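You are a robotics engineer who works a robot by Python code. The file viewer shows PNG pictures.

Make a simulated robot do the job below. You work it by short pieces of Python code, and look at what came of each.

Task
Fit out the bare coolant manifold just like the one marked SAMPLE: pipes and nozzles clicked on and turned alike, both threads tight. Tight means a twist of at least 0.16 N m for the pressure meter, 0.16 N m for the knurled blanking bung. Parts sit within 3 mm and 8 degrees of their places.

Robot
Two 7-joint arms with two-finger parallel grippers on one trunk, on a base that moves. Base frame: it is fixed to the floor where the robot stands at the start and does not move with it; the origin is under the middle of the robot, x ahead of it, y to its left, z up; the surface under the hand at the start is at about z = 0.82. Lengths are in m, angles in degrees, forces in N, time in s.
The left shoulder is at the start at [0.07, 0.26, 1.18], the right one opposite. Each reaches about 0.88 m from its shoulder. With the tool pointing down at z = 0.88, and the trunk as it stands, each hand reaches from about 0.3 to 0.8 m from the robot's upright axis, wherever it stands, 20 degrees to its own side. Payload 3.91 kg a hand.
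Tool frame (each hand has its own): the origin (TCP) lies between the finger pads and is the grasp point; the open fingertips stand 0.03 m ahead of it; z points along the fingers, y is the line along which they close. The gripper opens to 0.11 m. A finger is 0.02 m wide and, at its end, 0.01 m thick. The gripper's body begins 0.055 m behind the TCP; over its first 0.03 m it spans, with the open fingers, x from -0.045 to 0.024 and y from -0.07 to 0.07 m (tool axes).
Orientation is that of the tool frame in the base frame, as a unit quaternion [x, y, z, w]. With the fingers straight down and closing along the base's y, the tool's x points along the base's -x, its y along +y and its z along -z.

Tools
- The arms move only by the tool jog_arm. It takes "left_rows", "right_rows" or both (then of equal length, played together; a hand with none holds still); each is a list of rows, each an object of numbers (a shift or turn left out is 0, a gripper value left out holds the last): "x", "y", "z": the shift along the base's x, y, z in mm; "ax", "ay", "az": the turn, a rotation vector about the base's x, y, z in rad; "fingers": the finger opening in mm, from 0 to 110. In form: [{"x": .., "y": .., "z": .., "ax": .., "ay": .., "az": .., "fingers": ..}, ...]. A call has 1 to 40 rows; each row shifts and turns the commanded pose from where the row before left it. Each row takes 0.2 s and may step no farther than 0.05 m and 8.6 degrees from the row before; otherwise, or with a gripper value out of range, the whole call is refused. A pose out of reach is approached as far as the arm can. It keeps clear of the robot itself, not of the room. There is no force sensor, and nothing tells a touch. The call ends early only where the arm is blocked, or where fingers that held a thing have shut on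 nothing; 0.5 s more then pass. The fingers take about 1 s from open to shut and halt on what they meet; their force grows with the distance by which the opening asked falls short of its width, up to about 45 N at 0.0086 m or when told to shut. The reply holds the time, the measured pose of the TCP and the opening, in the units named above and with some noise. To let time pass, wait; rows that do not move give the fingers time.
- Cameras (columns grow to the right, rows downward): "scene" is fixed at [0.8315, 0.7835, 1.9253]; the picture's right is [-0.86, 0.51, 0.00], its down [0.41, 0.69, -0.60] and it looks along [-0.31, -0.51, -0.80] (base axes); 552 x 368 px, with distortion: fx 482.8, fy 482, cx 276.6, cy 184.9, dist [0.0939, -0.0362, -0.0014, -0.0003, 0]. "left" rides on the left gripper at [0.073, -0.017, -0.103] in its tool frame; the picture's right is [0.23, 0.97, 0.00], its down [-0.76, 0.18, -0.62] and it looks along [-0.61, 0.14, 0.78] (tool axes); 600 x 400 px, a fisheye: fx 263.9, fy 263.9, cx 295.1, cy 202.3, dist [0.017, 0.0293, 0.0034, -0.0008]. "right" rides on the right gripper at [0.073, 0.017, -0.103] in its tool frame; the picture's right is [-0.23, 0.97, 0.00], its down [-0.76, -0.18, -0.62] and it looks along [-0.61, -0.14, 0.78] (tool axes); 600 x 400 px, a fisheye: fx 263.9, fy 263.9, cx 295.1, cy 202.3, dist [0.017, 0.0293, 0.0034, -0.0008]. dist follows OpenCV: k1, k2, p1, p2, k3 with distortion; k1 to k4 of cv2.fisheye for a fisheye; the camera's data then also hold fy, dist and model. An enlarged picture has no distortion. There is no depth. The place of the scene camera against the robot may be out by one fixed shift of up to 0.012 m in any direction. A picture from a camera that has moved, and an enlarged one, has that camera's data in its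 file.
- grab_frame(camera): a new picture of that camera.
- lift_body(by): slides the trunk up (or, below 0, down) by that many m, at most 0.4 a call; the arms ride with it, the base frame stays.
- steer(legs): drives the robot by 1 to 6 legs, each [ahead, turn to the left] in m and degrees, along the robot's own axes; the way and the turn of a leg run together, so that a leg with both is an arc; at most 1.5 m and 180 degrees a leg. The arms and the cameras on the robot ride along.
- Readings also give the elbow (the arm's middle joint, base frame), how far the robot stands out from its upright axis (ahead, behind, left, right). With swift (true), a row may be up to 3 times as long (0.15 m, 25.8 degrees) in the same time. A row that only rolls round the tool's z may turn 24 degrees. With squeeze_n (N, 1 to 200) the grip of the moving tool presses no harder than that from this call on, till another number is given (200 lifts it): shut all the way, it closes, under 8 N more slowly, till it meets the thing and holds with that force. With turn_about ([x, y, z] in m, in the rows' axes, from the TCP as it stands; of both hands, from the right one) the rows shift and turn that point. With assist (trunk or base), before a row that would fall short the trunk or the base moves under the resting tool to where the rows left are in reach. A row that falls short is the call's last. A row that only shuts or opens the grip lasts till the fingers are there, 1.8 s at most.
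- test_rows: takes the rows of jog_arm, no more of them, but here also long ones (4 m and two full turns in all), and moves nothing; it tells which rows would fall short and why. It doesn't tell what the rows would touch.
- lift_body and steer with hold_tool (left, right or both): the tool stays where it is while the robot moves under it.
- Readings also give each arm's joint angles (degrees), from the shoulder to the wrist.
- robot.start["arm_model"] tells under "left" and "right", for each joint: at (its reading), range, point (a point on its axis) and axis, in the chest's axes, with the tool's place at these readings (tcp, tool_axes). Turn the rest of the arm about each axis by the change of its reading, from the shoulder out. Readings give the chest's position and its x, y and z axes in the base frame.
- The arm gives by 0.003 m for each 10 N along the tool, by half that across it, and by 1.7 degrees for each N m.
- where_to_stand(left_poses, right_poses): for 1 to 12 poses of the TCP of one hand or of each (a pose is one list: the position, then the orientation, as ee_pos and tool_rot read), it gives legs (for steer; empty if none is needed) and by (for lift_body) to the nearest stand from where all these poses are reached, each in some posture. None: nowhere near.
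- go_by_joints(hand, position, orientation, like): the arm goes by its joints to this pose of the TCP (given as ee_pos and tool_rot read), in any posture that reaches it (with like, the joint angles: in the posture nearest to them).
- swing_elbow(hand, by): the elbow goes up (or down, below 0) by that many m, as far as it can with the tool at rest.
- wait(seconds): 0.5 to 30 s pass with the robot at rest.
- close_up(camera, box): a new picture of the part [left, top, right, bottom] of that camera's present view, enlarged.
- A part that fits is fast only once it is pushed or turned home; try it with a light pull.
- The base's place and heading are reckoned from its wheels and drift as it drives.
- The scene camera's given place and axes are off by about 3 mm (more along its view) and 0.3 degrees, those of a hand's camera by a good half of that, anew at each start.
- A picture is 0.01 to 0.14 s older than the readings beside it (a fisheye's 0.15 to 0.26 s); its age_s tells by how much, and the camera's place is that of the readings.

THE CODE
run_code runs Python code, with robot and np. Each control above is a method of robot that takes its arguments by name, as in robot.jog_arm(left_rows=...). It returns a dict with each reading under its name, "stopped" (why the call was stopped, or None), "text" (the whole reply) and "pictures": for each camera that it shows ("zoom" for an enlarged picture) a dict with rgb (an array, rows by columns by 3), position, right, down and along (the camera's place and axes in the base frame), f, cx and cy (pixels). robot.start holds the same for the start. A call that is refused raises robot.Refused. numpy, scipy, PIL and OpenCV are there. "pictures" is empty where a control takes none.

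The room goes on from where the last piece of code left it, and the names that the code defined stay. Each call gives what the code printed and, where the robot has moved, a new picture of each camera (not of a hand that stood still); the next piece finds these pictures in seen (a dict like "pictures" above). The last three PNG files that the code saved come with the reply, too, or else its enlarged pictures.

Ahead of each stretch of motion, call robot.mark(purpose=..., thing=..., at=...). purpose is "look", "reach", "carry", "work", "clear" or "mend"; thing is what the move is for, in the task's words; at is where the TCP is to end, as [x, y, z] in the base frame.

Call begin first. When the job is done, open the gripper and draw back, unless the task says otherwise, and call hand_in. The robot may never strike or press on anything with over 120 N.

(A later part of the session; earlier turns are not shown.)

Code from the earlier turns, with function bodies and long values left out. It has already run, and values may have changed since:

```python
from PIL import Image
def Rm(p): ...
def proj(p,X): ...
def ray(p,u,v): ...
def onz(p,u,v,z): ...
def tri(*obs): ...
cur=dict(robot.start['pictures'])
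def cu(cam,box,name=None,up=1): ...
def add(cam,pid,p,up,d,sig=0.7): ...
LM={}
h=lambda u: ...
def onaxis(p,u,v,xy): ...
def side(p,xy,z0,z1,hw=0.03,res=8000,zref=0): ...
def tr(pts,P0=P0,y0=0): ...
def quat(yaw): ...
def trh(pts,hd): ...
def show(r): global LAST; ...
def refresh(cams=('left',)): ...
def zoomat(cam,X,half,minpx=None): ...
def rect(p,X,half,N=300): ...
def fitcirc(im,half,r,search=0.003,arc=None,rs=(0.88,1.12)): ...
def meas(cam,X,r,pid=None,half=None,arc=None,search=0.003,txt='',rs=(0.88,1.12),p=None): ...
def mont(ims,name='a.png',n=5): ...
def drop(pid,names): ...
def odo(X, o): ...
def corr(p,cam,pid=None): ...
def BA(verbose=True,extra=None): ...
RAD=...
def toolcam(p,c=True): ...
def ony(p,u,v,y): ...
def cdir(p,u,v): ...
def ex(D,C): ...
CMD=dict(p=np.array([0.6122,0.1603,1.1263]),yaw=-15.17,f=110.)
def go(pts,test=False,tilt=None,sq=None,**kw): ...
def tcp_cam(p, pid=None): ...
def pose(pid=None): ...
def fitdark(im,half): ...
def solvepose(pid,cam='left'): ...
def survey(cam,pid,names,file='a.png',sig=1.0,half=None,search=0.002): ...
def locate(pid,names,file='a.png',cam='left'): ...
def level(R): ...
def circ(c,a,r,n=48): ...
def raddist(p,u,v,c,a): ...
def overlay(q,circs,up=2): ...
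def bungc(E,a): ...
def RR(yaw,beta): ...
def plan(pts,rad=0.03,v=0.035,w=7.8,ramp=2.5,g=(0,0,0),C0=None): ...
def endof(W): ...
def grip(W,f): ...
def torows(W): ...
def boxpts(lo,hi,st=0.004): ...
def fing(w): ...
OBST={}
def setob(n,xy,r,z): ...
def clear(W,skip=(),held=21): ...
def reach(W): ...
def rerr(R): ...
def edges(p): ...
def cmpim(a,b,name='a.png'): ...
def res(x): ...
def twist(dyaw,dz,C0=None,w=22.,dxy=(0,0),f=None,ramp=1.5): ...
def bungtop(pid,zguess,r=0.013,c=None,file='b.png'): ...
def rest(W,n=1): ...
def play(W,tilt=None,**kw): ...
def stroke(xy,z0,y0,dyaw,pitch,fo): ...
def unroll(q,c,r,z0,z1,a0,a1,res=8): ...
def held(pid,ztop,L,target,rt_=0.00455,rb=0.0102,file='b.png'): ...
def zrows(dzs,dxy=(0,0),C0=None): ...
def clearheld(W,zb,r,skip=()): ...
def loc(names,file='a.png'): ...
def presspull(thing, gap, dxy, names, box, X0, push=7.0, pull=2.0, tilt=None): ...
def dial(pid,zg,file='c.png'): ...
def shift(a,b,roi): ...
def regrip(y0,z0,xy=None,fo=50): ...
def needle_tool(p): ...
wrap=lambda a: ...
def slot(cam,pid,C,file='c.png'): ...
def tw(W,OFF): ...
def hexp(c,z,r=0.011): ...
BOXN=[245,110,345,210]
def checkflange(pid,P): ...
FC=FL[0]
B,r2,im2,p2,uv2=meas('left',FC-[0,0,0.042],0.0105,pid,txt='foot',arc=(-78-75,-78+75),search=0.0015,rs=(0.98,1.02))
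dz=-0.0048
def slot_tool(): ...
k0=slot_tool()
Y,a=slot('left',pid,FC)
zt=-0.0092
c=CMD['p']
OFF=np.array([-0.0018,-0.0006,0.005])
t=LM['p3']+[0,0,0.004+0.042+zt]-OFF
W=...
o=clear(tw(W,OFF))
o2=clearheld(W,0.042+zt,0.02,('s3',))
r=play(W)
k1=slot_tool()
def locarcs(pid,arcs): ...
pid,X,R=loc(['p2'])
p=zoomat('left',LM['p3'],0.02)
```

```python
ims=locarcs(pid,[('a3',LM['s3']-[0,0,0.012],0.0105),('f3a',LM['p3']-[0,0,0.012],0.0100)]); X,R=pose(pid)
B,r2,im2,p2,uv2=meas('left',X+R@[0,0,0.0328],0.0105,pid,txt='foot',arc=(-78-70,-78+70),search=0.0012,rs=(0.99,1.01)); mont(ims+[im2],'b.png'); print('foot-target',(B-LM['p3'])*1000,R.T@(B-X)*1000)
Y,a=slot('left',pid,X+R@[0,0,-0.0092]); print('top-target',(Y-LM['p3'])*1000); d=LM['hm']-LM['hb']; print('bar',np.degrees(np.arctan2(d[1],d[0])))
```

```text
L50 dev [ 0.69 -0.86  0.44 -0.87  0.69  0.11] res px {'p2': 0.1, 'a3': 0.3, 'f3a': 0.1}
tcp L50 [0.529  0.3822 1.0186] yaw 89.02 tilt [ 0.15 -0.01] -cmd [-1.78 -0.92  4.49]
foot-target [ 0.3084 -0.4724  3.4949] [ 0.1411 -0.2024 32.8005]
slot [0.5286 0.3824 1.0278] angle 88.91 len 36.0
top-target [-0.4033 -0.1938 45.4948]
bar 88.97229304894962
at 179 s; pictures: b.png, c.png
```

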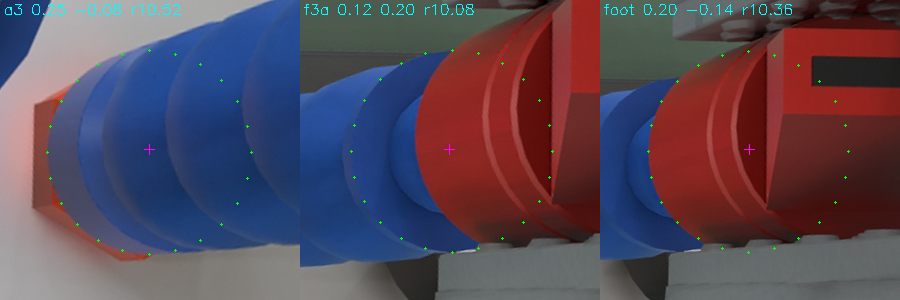

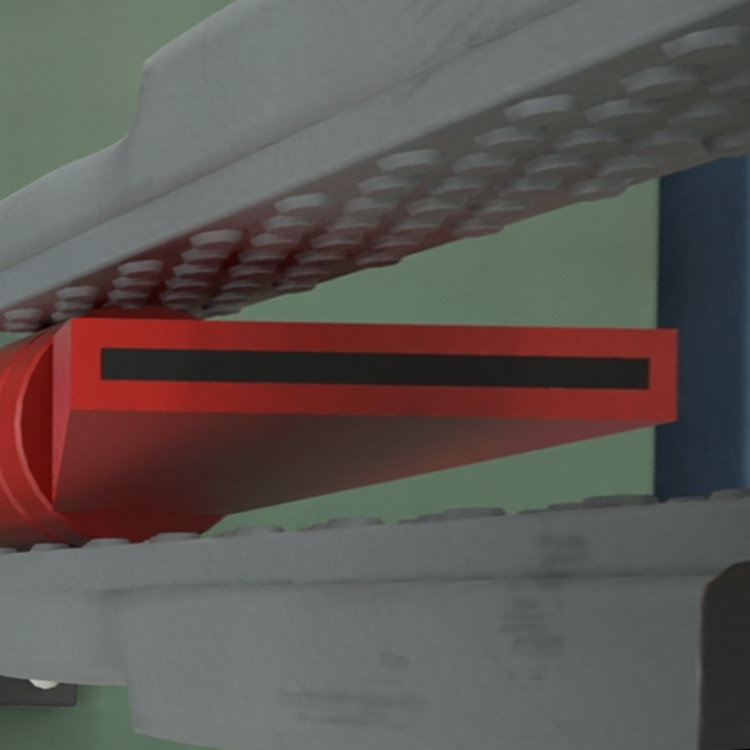

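```python
loc0=loc
def loc(names,file='a.png'):
    pid,X,R=loc0(names,file)
    if names==['p2']:
        Y,rr,im,p,uv=meas('left',LM['p2'],0.00459,pid,search=0.0005); q=corr(p,'left',pid)
        for i,d in enumerate(np.array([[1,0,0],[0,1,0],[-1,0,0],[0,-1,0.]])):
            LM['rim%d'%i]=LM['p2']+0.00459*d; add('left',pid,p,1,{'rim%d'%i:proj(q,Y+rr*d)},0.3)
        locarcs(pid,[('a3',LM['s3']-[0,0,0.012],0.0105)]); X,R=pose(pid)
    return pid,X,R
Xs=presspull('flat red nozzle',15.5,(-0.0002,0.00045),['p2'],[230,100,370,240],X)
```

```text
None (600, 600, 3) f 1052.0 278.0 442.1
t 181.0 stop None pos [0.5293, 0.3825, 1.0024] yaw 89.11 tilt [0.24 0.24] w 0.0195 q [144.2, 65.3, -146.7, 112.5, -77.5, 16.0, -127.3] chest [-0.0014, -0.0016, 1.18]
   rows 9 cmd [0.5306 0.3836 0.9916] -271.0 err mm [-1.3 -1.1 10.8] [40.0, -300.0]
L51 dev [-0.65 -0.14  0.03  0.01 -0.05 -0.02] res px {'p2': 0.0}
tcp L51 [0.5288 0.3824 1.0039] yaw 89.08 tilt [0.36 0.22] -cmd [-1.84 -1.19 12.31]
L51 dev [-0.45 -0.55  1.15  1.12 -0.36 -0.2 ] res px {'p2': 0.2, 'rim0': 0.1, 'rim1': 0.1, 'rim2': 0.0, 'rim3': 0.1, 'a3': 0.3}
tcp L51 [0.5286 0.3826 1.0027] yaw 89.08 tilt [0.39 0.16] -cmd [-2.04 -0.96 11.09]
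moved [ -0.4663   0.414  -15.901 ] seat -15.5
None (600, 600, 3) f 1052.0 278.0 442.1
t 182.1 stop None pos [0.5296, 0.3829, 1.0024] yaw 89.19 tilt [0. 0.] w 0.0195 q [144.4, 65.5, -146.5, 112.4, -77.8, 16.4, -127.5] chest [0.0008, 0.0001, 1.1804]
   rows 5 cmd [0.5306 0.3836 1.0002] -271.0 err mm [-1.  -0.7  2.2] [40.0, -300.0]
L52 dev [ 1.37  0.09 -0.17 -0.    0.1   0.05] res px {'p2': 0.0}
tcp L52 [0.5289 0.3829 1.0032] yaw 89.05 tilt [-0.07 -0.09] -cmd [-1.75 -0.72  3.02]
L52 dev [ 1.59 -0.16  0.42  0.29 -1.29 -0.66] res px {'p2': 0.2, 'rim0': 0.0, 'rim1': 0.1, 'rim2': 0.0, 'rim3': 0.1, 'a3': 0.4}
tcp L52 [0.5288 0.383  1.0026] yaw 89.03 tilt [ 0.02 -0.09] -cmd [-1.82 -0.59  2.38]
pull moved [ 0.2192  0.3689 -0.1101]
None (600, 600, 3) f 1052.0 278.0 442.1
at 182 s; pictures: scene, left, b.png, a.png, c.png
```

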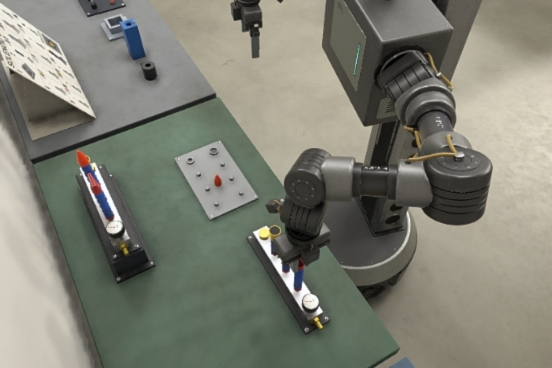

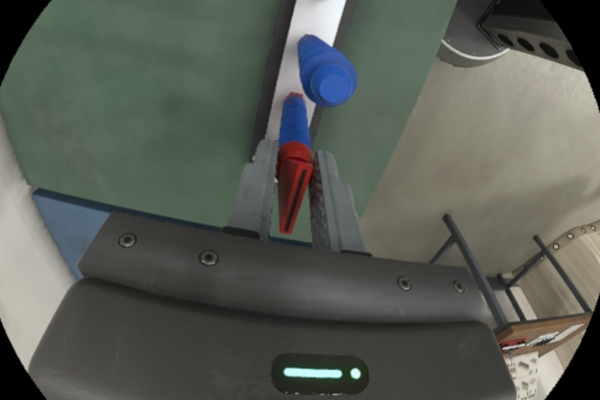

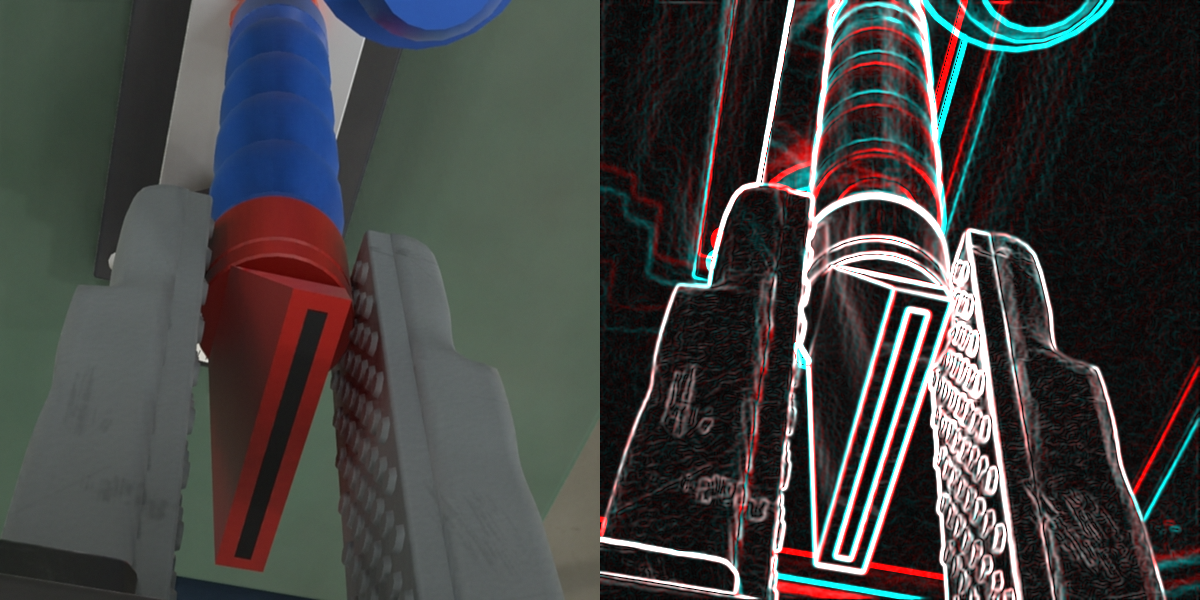

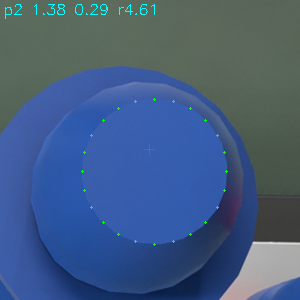

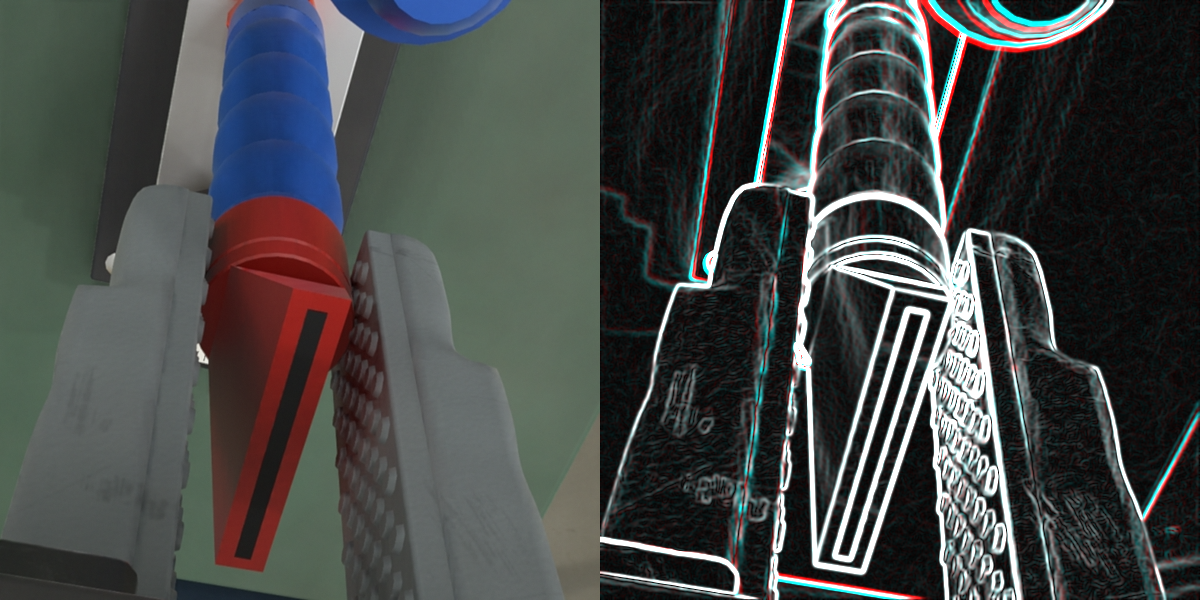

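```python
robot.mark(purpose='clear',thing='flat red nozzle',at=[float(Xs[0]),float(Xs[1]),1.08])
r=play(grip(None,36))
pid,X,R=loc(['p2']); print('sprang',(X-Xs)*1000)
Y,a=slot('left',pid,LM['p3']+[0,0,0.030]); print((Y-LM['p3'])*1000)
assert (X-Xs)[2]>0.001
setob('flat',LM['s3'],0.021,LM['p3'][2]+0.030); setob('peg3',LM['pm'],0.007,LM['peg1'][2]); setob('peg4',LM['pl'],0.007,LM['peg1'][2]); setob('peg5',LM['ps'],0.007,LM['peg1'][2])
OFF=np.array([-0.002,-0.0015,0.005]); t=LM['cone']-[0,0,0.009]-OFF; c=CMD['p']
W=rest(plan([(c[0],c[1],1.092,-271,36,1.2),(t[0],0.20,1.085,-250,36),(t[0],t[1],0.98,-212,36),(t[0],t[1],t[2]+0.005,-212,36,1.6)],rad=[0.025,0.07,0.05],v=0.04),2)
o=clear(tw(W,OFF),skip=('flat',)); clear(tw(W,OFF)[3:]); assert min(v[0] for v in o.values())>4
robot.mark(purpose='reach',thing='orange cone nozzle',at=[float(v) for v in t+OFF])
r=play(W)
```

```text
t 183.0 stop None pos [0.5294, 0.3826, 1.0064] yaw 89.19 tilt [0. 0.] w 0.0361 q [144.6, 65.3, -146.4, 112.2, -78.0, 16.7, -127.7] chest [0.0007, -0.0, 1.1805]
   rows 1 cmd [0.5306 0.3836 1.0002] -271.0 err mm [-1.2 -1.   6.2] [40.0, -300.0]
L53 dev [ 1.03 -1.17 -0.69  0.11  0.09  0.02] res px {'p2': 0.0}
tcp L53 [0.5287 0.3831 1.0052] yaw 89.04 tilt [ 0.07 -0.13] -cmd [-1.88 -0.5   5.06]
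L53 dev [ 0.96 -0.76 -1.47  0.38 -0.17 -0.11] res px {'p2': 0.7, 'rim0': 0.0, 'rim1': 0.1, 'rim2': 0.1, 'rim3': 0.0, 'a3': 0.1}
tcp L53 [0.5289 0.3829 1.0061] yaw 89.04 tilt [ 0.09 -0.14] -cmd [-1.74 -0.66  5.91]
sprang [ 0.082  -0.0679  3.5271]
slot [0.5286 0.3828 1.0123] angle 88.85 len 36.1
[-0.4077  0.2069 30.    ]
rows 22 clearance mm {('fing', 's3'): (7.2, 0), ('fing', 'cone'): (6.7, 17), ('fing', 'peg3'): (11.2, 21), ('fing', 'tray'): (8.1, 21), ('fing', 'table'): (16.1, 21)}
rows 19 clearance mm {('fing', 'cone'): (6.7, 14), ('fing', 'peg3'): (11.2, 18), ('fing', 'tray'): (8.1, 18), ('fing', 'table'): (16.1, 18)}
t 187.5 stop None pos [0.5449, -0.016, 0.8668] yaw 148.06 tilt [0.39 0.13] w 0.0361 q [103.3, 11.9, -124.0, 95.6, -58.1, 9.8, -24.2] chest [0.0005, -0.0004, 1.1799]
   rows 22 cmd [ 0.5467 -0.0158  0.8614] -212.0 err mm [-1.8 -0.2  5.4] [150.0, -200.0]
at 188 s; pictures: scene, left, a.png, c.png
```

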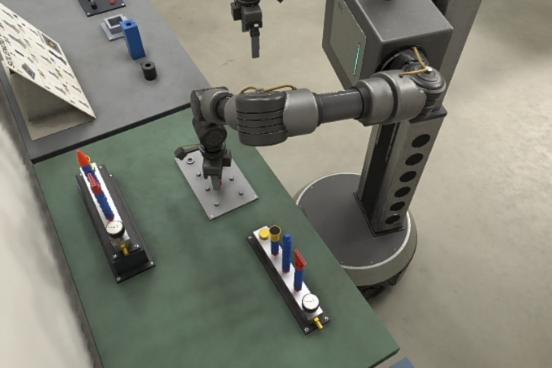

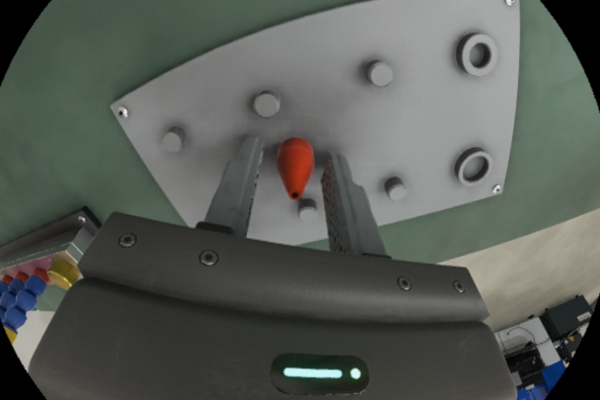

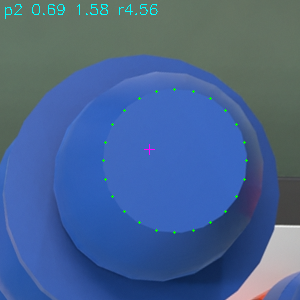

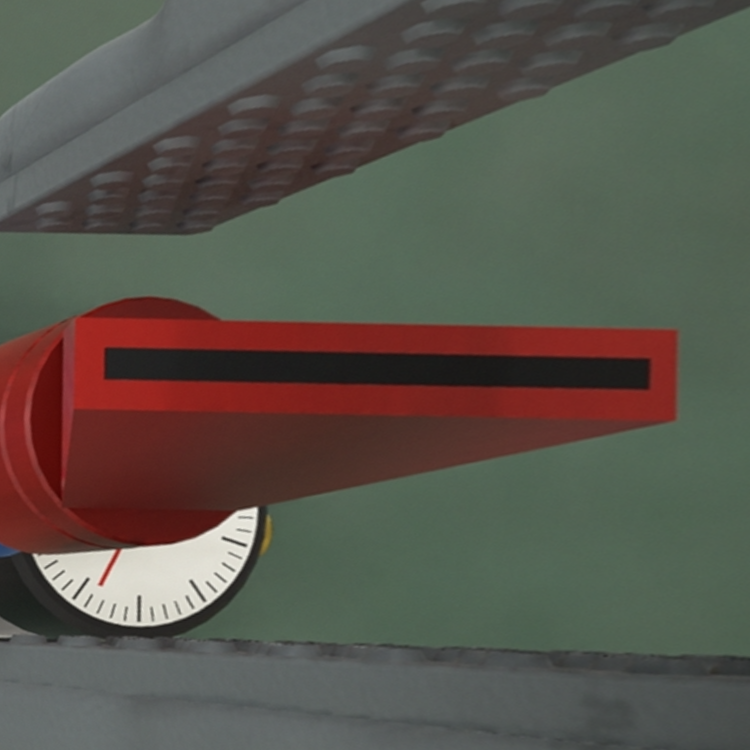

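```python
pid,X,R=loc(['T1','T4','peg1','cone']); print('cone in tool',R.T@(LM['cone']-X)*1000)
d=LM['cone']-[0,0,0.033]-(X+R@[0,-0.00025,0.0237]); assert np.linalg.norm(d[:2])<0.003; c=CMD['p']+[d[0],d[1],0]; dz=d[2]; print(d)
W=np.array([np.r_[c+[0,0,dz*0.6],-212,31,0],np.r_[c+[0,0,dz],-212,26,0],np.r_[c+[0,0,dz],-212,0,0]])
r=play(W,tilt=level(R)*0.3)
assert 0.017<r['left_gripper_width']<0.022
pid,X,R=loc(['T1','T4']); zt=X[2]-LM['cone'][2]
T,B=held(pid,zt,0.042,LM['cone'],rt_=0.00166,rb=0.0105,file='c.png'); k0=cu('left',BOXN)
OBST.pop('cone'); c=CMD['p']; OFF=np.array([-0.0019,-0.0009,0.005]); t=LM['p2']+[0,0,0.004+0.042+zt]-OFF
W=rest(plan([(c[0],c[1],0.95,-212,0,1.7),(t[0],t[1]-0.08,1.085,-240,0,1.1),(t[0],t[1],1.085,-240,0,1.4),(t[0],t[1],t[2],-240,0,2.5)],rad=[0.04,0.04,0.022],v=0.04),2)
o=clear(tw(W,OFF)); o2=clearheld(W,0.042+zt,0.0105,('s2',)); clear(tw(grip(zrows([-16],C0=endof(W)),36),OFF))
assert min([v[0] for k,v in o.items() if k[1] not in('tray','table','s2')]+list(o2.values())+[99])>8
robot.mark(purpose='carry',thing='orange cone nozzle',at=[float(v) for v in t+OFF-[0,0,0.016]])
r=play(W)
refresh(('left','scene','right')); k1=cu('left',BOXN); cmpim(k0,k1,'b.png')
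```

```text
L54 dev [ 1.8   0.49  0.86 -0.25  0.04  1.54] res px {'T1': 0.2, 'T4': 0.1}
L54 dev [ 1.83  0.46  0.83 -0.58 -0.08  1.48] res px {'T1': 0.1, 'T4': 0.3, 'peg1': 0.3, 'cone': 0.1}
tcp L54 [ 0.5446 -0.0169  0.8667] yaw 147.96 tilt [0.17 0.23] -cmd [-2.06 -1.05  5.32]
cone in tool [ 0.289   0.3299 -3.6809]
[-0.0001 -0.0008 -0.0056]
t 189.0 stop None pos [0.5444, -0.0152, 0.86] yaw 148.09 tilt [ 0.05 -0.25] w 0.0196 q [103.1, 11.5, -125.3, 95.2, -56.3, 9.9, -24.2] chest [0.0008, -0.0004, 1.1798]
   rows 3 cmd [ 0.5466 -0.0166  0.8558] -212.0 err mm [-2.2  1.4  4.2] [150.0, -200.0]
L55 dev [ 0.74 -0.81  1.37  0.11  0.2  -0.4 ] res px {'T1': 0.1, 'T4': 0.0}
L55 dev [ 0.74 -0.81  1.37  0.11  0.2  -0.4 ] res px {'T1': 0.1, 'T4': 0.0}
tcp L55 [ 0.5451 -0.0173  0.8603] yaw 147.94 tilt [-0.04 -0.08] -cmd [-1.43 -0.72  4.58]
top in tool [ -0.39  -0.13 -10.05] foot in tool [-0.07 -0.15 31.95] top-target [ 0.17  0.36 -0.  ] foot-target [  0.42   0.15 -42.  ]
None (600, 600, 3) f 1504.3 300.1 554.3
rows 21 clearance mm {('fing', 'peg3'): (11.2, 0), ('fing', 'table'): (15.1, 0), ('fing', 'tray'): (7.1, 0), ('fing', 's2'): (6.0, 18)}
held clearance {'peg1': 25.0, 'peg3': 16.2, 'flat': 25.6}
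rows 2 clearance mm {('fing', 's2'): (0.2, 0), ('fing', 'flat'): (16.2, 1)}
t 193.3 stop None pos [0.529, 0.3279, 1.0575] yaw 119.84 tilt [ 0.26 -0.02] w 0.0196 q [144.8, 58.3, -138.4, 115.4, -80.0, 23.4, -87.5] chest [0.0008, -0.0001, 1.1795]
   rows 21 cmd [0.5299 0.3284 1.0532] -240.0 err mm [-0.9 -0.5  4.3] [80.0, -260.0]
None (600, 600, 3) f 1504.3 300.1 554.3
at 193 s; pictures: scene, left, a.png, c.png, b.png
```

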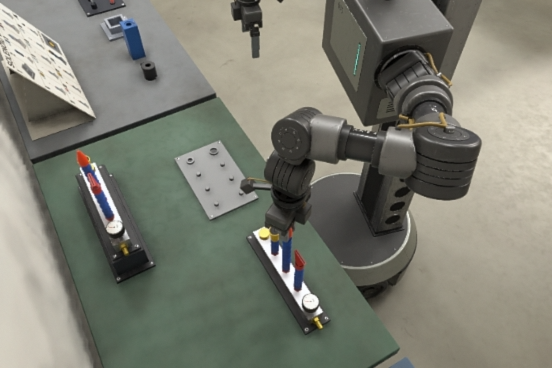

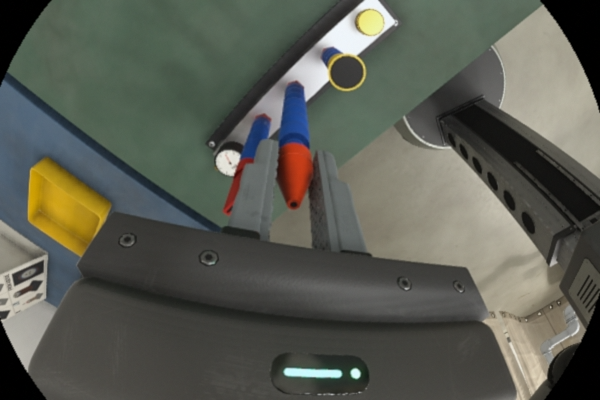

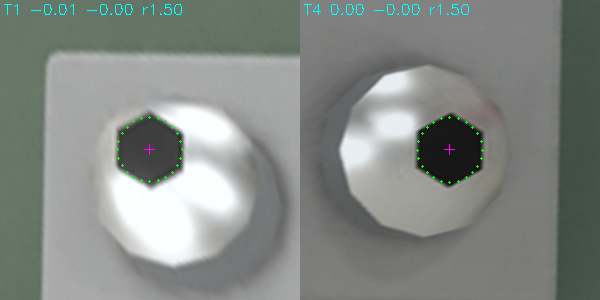

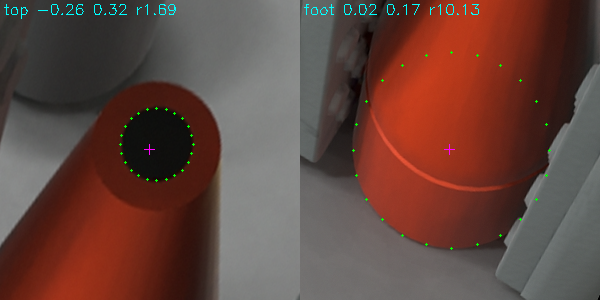

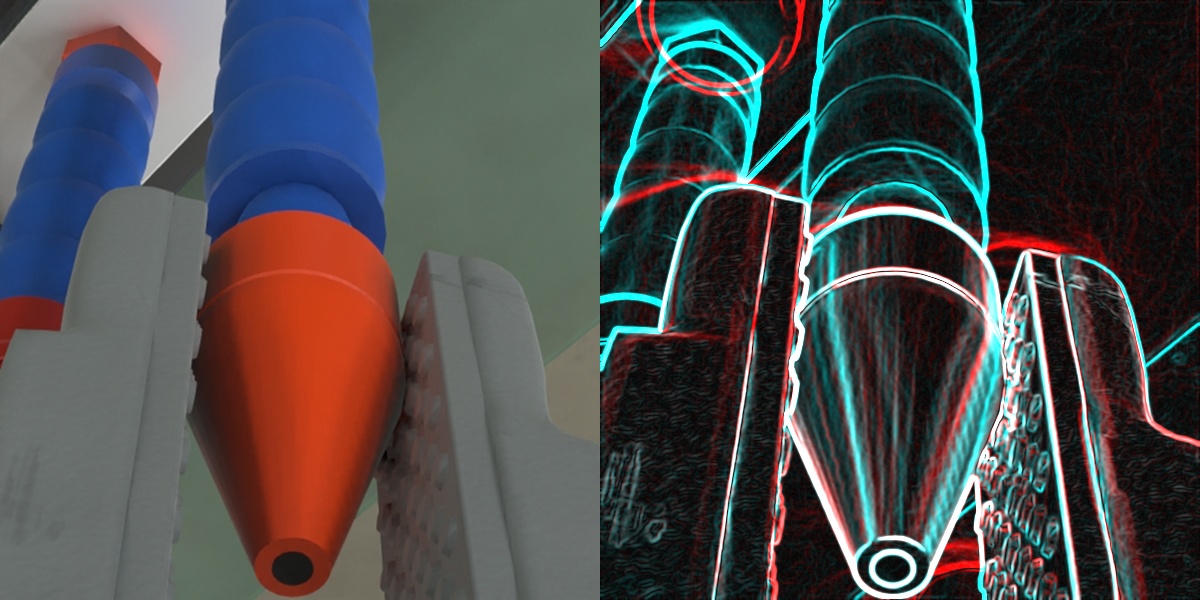

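```python
LM['bt']=LM['hb']+[0,0,0.016]; RAD['bt']=0.013; LM['yt']=LM['s1']+[0,0,0.0822]; RAD['yt']=0.01255
NM=['M4','bt','yt']
pid,X,R=loc(NM)
ims=locarcs(pid,[('f2a',LM['p2']-[0,0,0.012],0.0100)]); X,R=pose(pid)
T,B=held(pid,zt,0.042,LM['p2'],rt_=0.00166,rb=0.0105)
checkflange(pid,LM['p2'])
```

```text
L56 dev [ 0.21 -0.41 -0.02  0.15  0.07  0.07] res px {'M4': 0.0}
L56 dev [ 0.57  0.3   0.04  1.63 -0.93  0.94] res px {'M4': 0.3, 'bt': 0.1, 'yt': 0.3}
tcp L56 [0.5279 0.3273 1.0581] yaw 119.82 tilt [ 0.25 -0.01] -cmd [-2.06 -1.12  4.88]
L56 dev [ 0.76 -0.33  0.2   0.18 -1.51  1.12] res px {'M4': 0.6, 'bt': 0.8, 'yt': 2.3, 'f2a': 1.8}
tcp L56 [0.5279 0.327  1.0577] yaw 119.79 tilt [0.21 0.07] -cmd [-1.97 -1.38  4.48]
top in tool [ -0.4   -0.13 -10.04] foot in tool [-0.07 -0.15 31.96] top-target [-0.19 -0.07 45.48] foot-target [ 0.15 -0.31  3.48]
at 193 s; pictures: a.png, b.png, c.png
```

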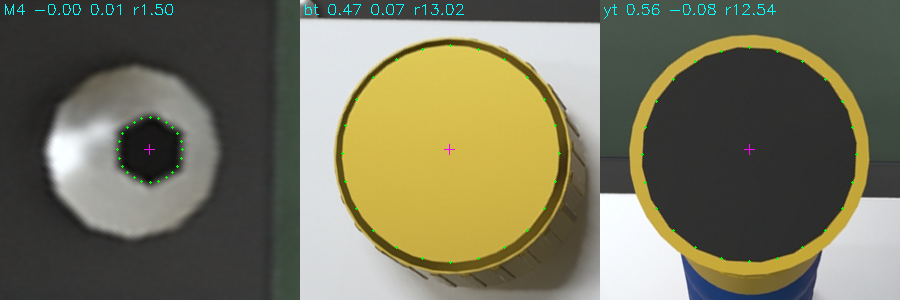

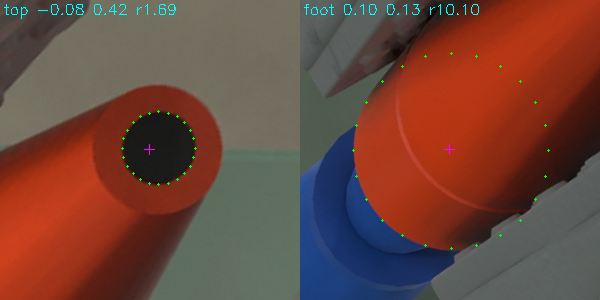

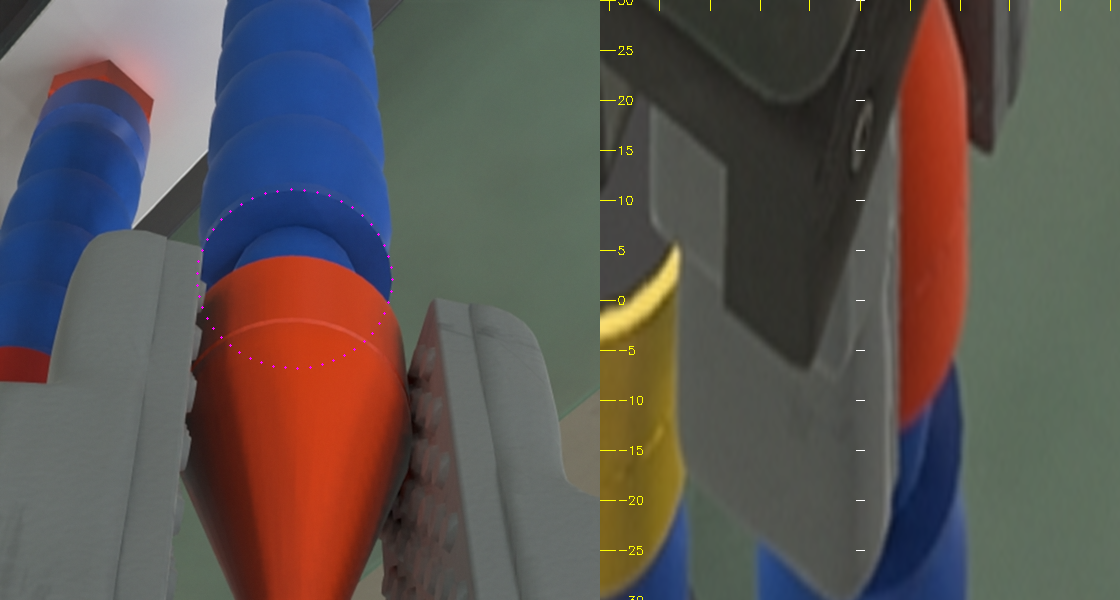

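```python
Xs=presspull('orange cone nozzle',15.5,(0.0001,0.0001),NM,[230,90,370,230],X)
```

```text
None (600, 600, 3) f 1041.1 277.9 484.8
t 195.2 stop None pos [0.5277, 0.3266, 1.0417] yaw 119.90 tilt [0.53 0.22] w 0.0196 q [143.2, 58.6, -139.7, 116.1, -77.7, 21.1, -86.7] chest [-0.001, -0.0004, 1.1811]
   rows 9 cmd [0.53   0.3285 1.0307] -240.0 err mm [-2.3 -1.9 11. ] [80.0, -260.0]
L57 dev [-0.27  0.75  0.06 -0.26 -0.09 -0.11] res px {'M4': 0.0}
L57 dev [-0.43  1.38 -0.54  0.94  0.78  0.62] res px {'M4': 0.1, 'bt': 0.3, 'yt': 0.3}
tcp L57 [0.5275 0.3271 1.0423] yaw 119.79 tilt [0.47 0.17] -cmd [-2.53 -1.43 11.59]
moved [ -0.4643   0.0478 -15.3831] seat -15.5
None (600, 600, 3) f 1041.1 277.9 484.8
t 196.3 stop None pos [0.5282, 0.3271, 1.0417] yaw 119.84 tilt [ 0.1  -0.06] w 0.0196 q [143.3, 58.7, -139.6, 116.0, -78.0, 21.7, -86.9] chest [0.0006, 0.0003, 1.1799]
   rows 5 cmd [0.53   0.3285 1.0399] -240.0 err mm [-1.8 -1.4  1.8] [80.0, -260.0]
L58 dev [ 0.2  -0.16  0.03  0.05  0.07  0.03] res px {'M4': 0.0}
L58 dev [ 0.21  0.29  0.71  1.47 -0.52  0.33] res px {'M4': 0.2, 'bt': 0.2, 'yt': 0.3}
tcp L58 [0.5279 0.3276 1.0424] yaw 119.79 tilt [ 0.09 -0.09] -cmd [-2.12 -0.9   2.5 ]
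pull moved [0.4087 0.531  0.0243]
None (600, 600, 3) f 1041.1 277.9 484.8
at 196 s; pictures: scene, left, b.png, a.png, c.png
```

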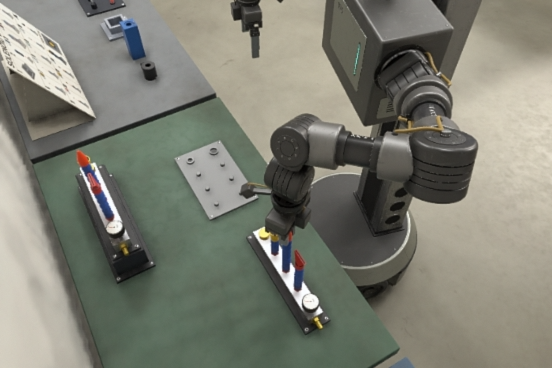

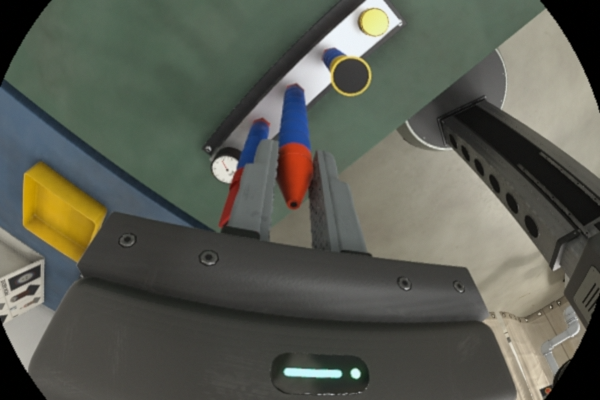

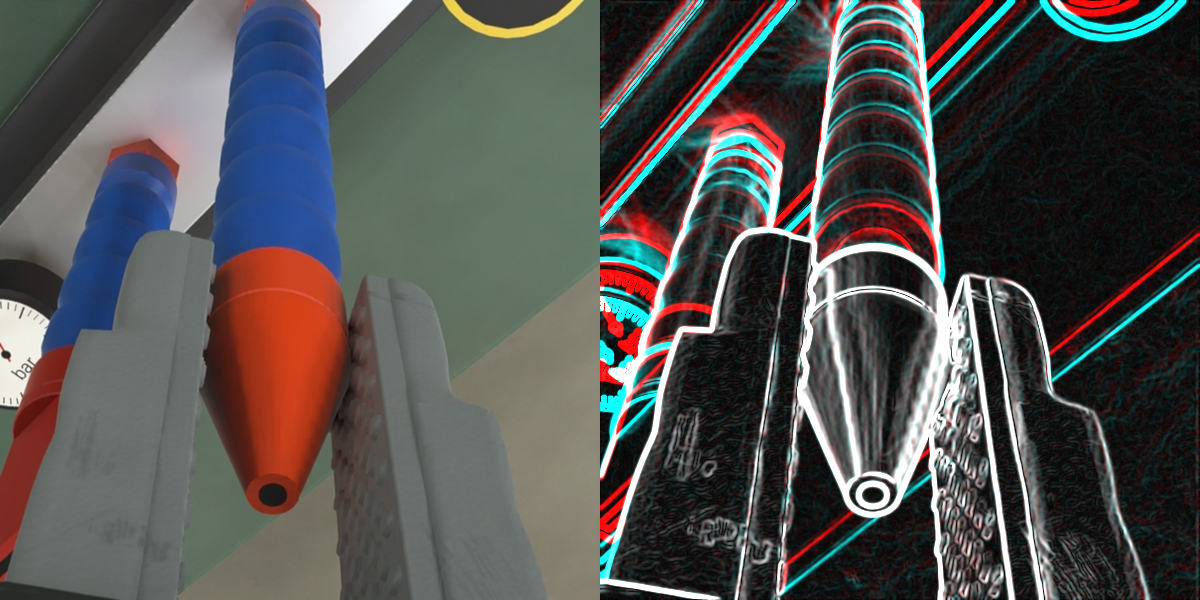

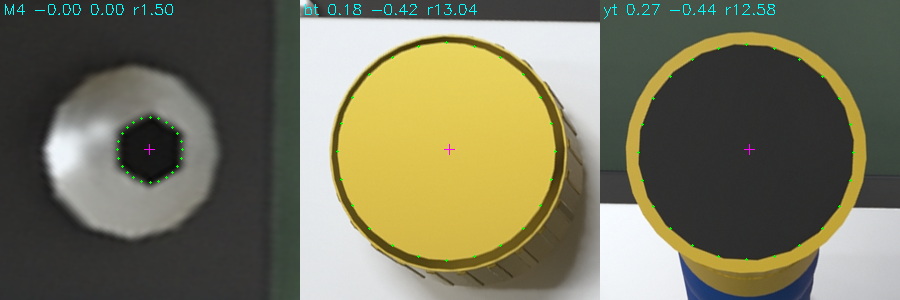

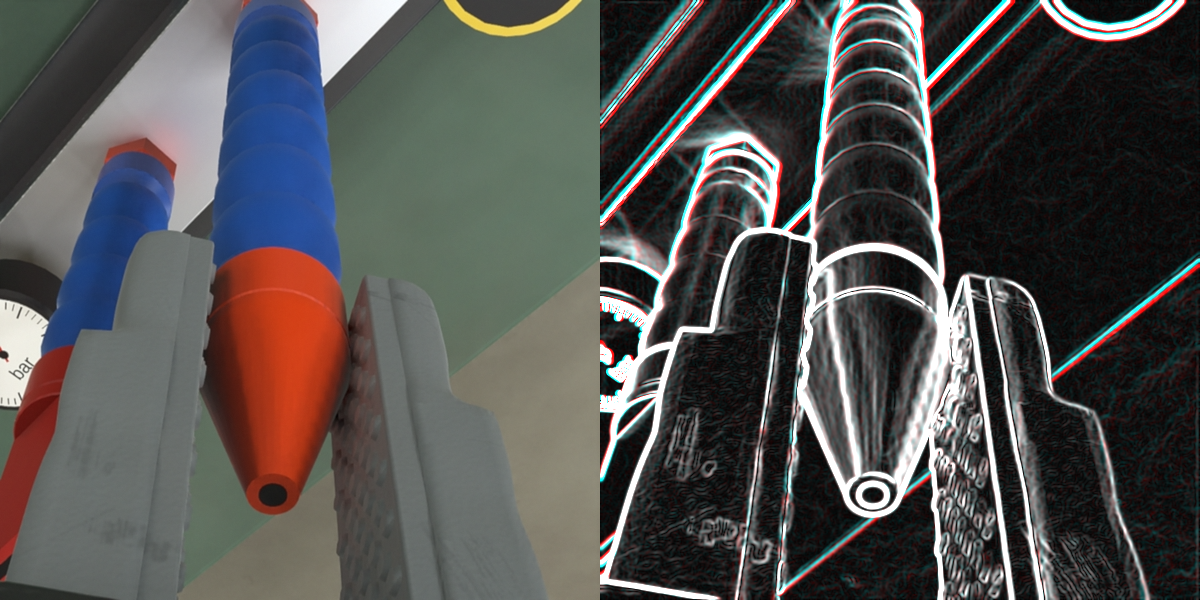

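```python
c=CMD['p']; setob('s2',LM['s2'],0.0105,LM['p2'][2]+0.03)
A=grip(None,40)
for e in ((0.45,0.32,1.15),(0.47,0.30,1.14),(0.53,0.32,1.14)):
    W=rest(np.vstack([A,plan([(c[0],c[1],1.115,-240,70,1.3),(*e,-240,110,1.2)],C0=endof(A),rad=0.025)]),2)
    tt=reach(W); print(e,tt)
    if 'every row' in tt: break
o=clear(tw(W,OFF)); assert min(v[0] for v in o.values())>5
robot.mark(purpose='clear',thing='orange cone nozzle',at=[float(v) for v in e])
r=play(W)
refresh(('left','scene','right'))
f1=cu('scene',[235,210,345,340],'a',3)
ims=[]
for n,C,rad_ in (('bung',LM['hb']+[0,0,0.016],0.013),('yellow',LM['s1']+[0,0,0.0822],0.01255),('cone',LM['s2']+[0,0,0.17],0.00166),('meter',LM['hm']+[0,0,0.0324],0.0175)):
    Y,rr,im,p,uv=meas('scene',C,rad_,txt=n); ims.append(im); print(n,'off',((Y-C)*1000).round(2),'height over bar',round((C[2]-LM['hb'][2])*1000,1))
mont(ims,'b.png'); Y=slot('scene',None,LM['s3']+[0,0,0.13]); print(Y and (Y[0]-LM['s3'])*1000)
print('sample cone, flat over bar',(LM['Scone'][2]-LM['SC1'][2])*1000,(LM['Sf1'][2]-LM['SC1'][2])*1000)
```

```text
(0.45, 0.32, 1.15) every row is in reach
rows 12 clearance mm {('fing', 's2'): (9.5, 0), ('fing', 'flat'): (16.4, 0)}
t 199.4 stop None pos [0.4502, 0.3205, 1.1549] yaw 119.90 tilt [ 0. -0.] w 0.1102 q [168.5, 54.6, -143.5, 126.2, -83.9, 40.1, -81.4] chest [-0.0004, 0.0002, 1.1794]
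   rows 12 cmd [0.45 0.32 1.15] -240.0 err mm [0.2 0.5 4.9] [90.0, -250.0]
a (372, 552, 3) f 1393.0 237.4 -72.6
bung off [ 0.14 -0.12  0.  ] height over bar 16.0
yellow off [0.15 0.   0.  ] height over bar 104.6
cone off [-0.2   0.21  0.  ] height over bar 192.4
meter off [0.11 0.25 0.  ] height over bar 32.5
slot [0.5285 0.3826 1.0123] angle 88.88 len 35.8
[ -0.4807   0.0569 130.    ]
sample cone, flat over bar 191.79294324091245 152.07306725795334
at 199 s; pictures: scene, left, a.png, b.png, c.png
```

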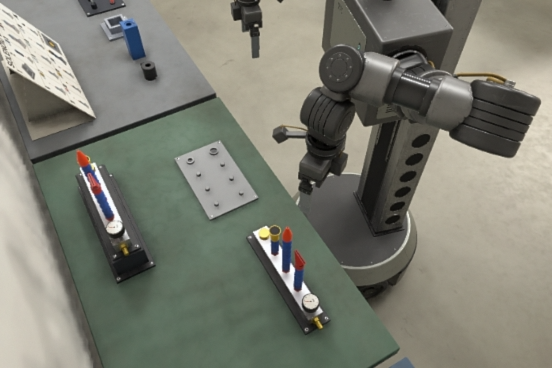

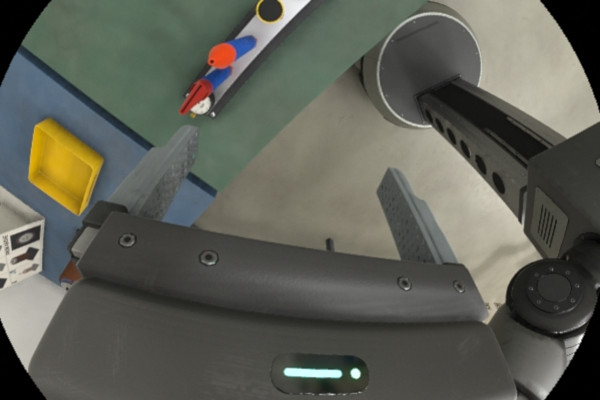

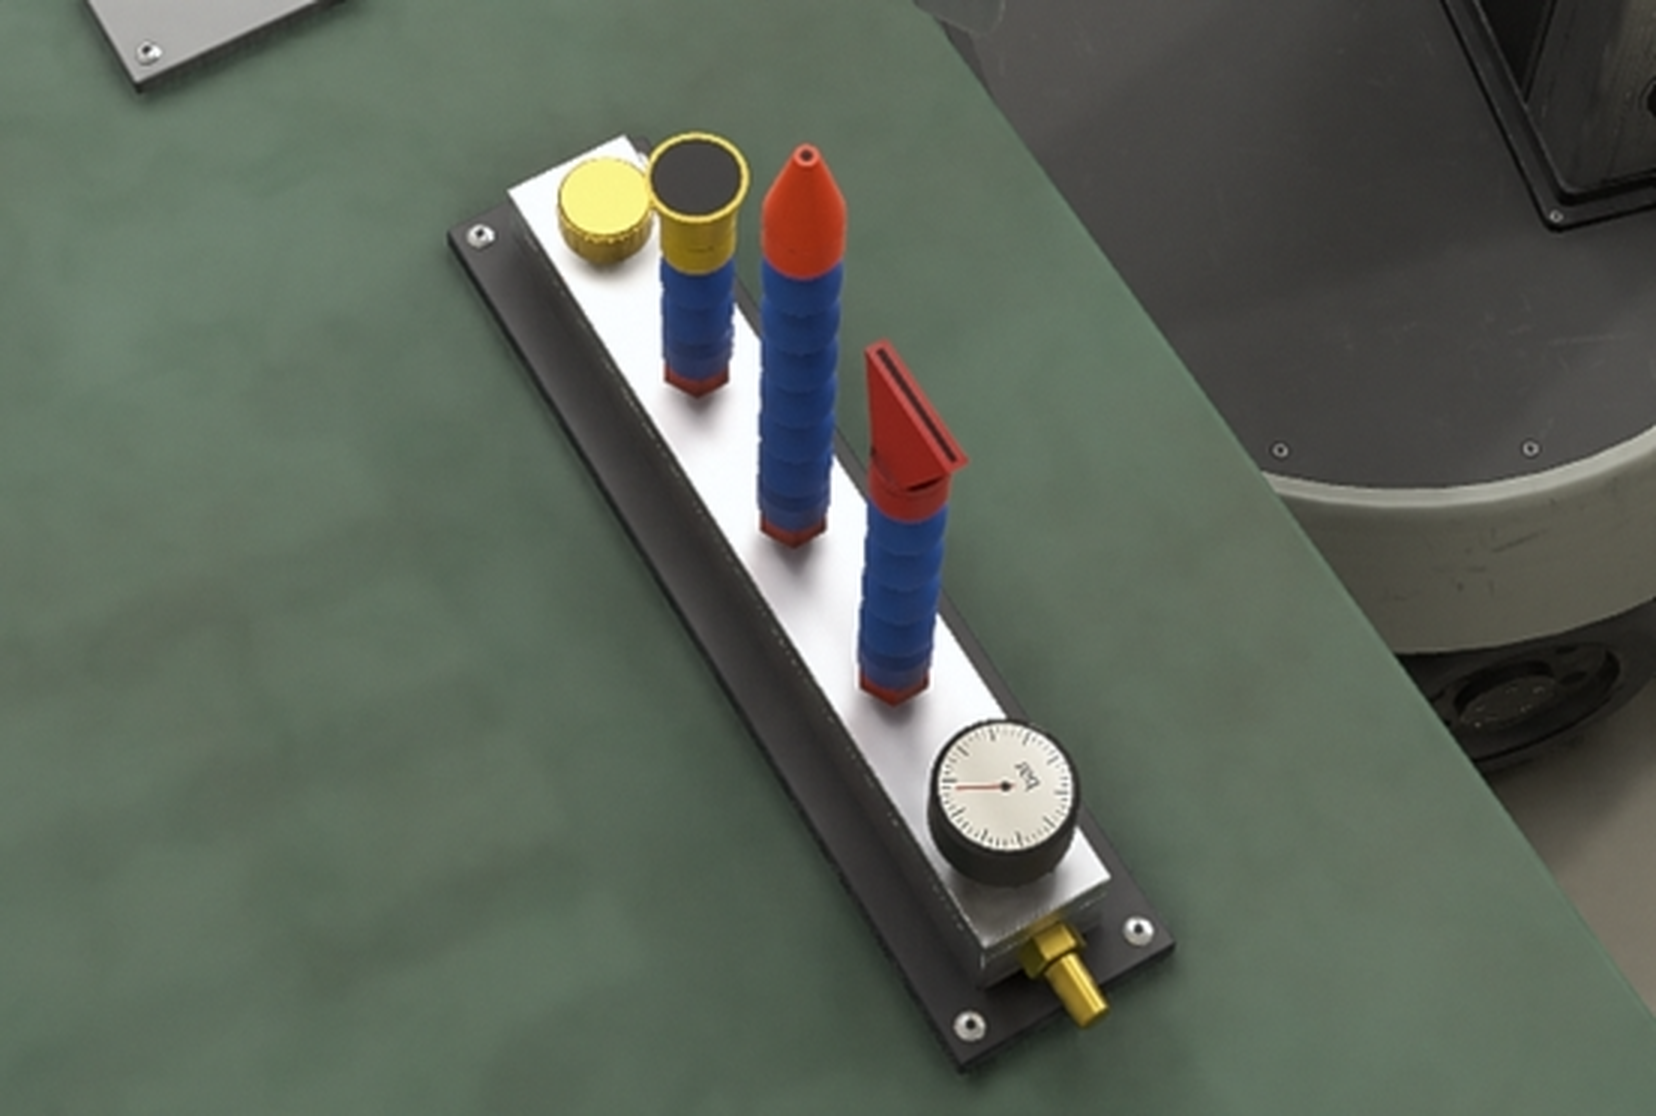

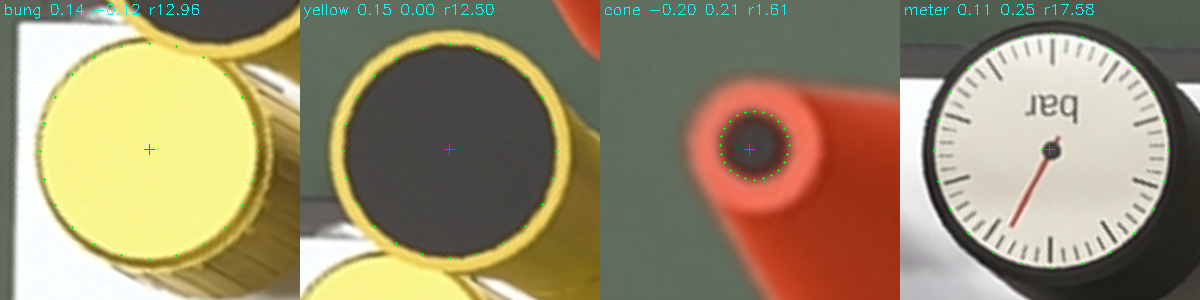

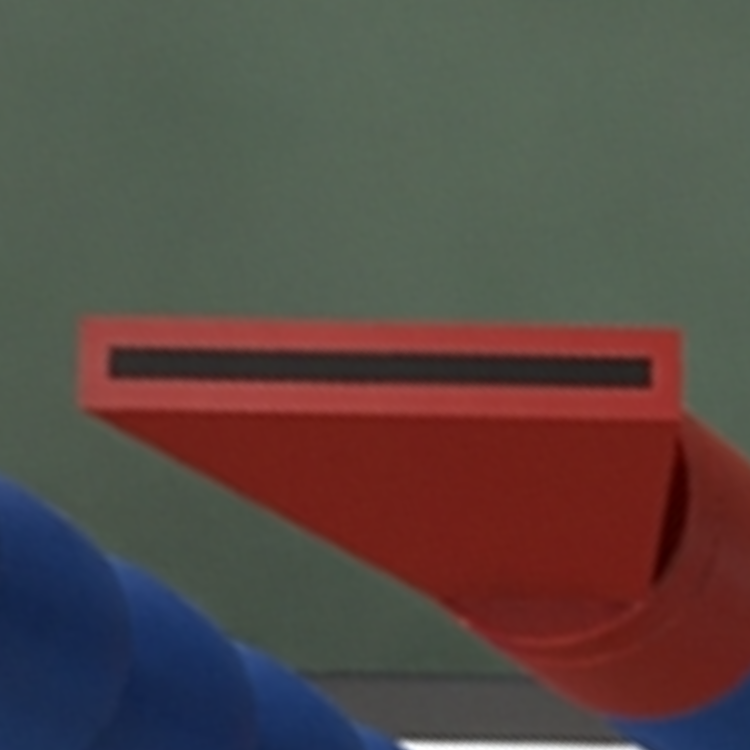

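Request:
hand_in()

```text
Handed in.
```

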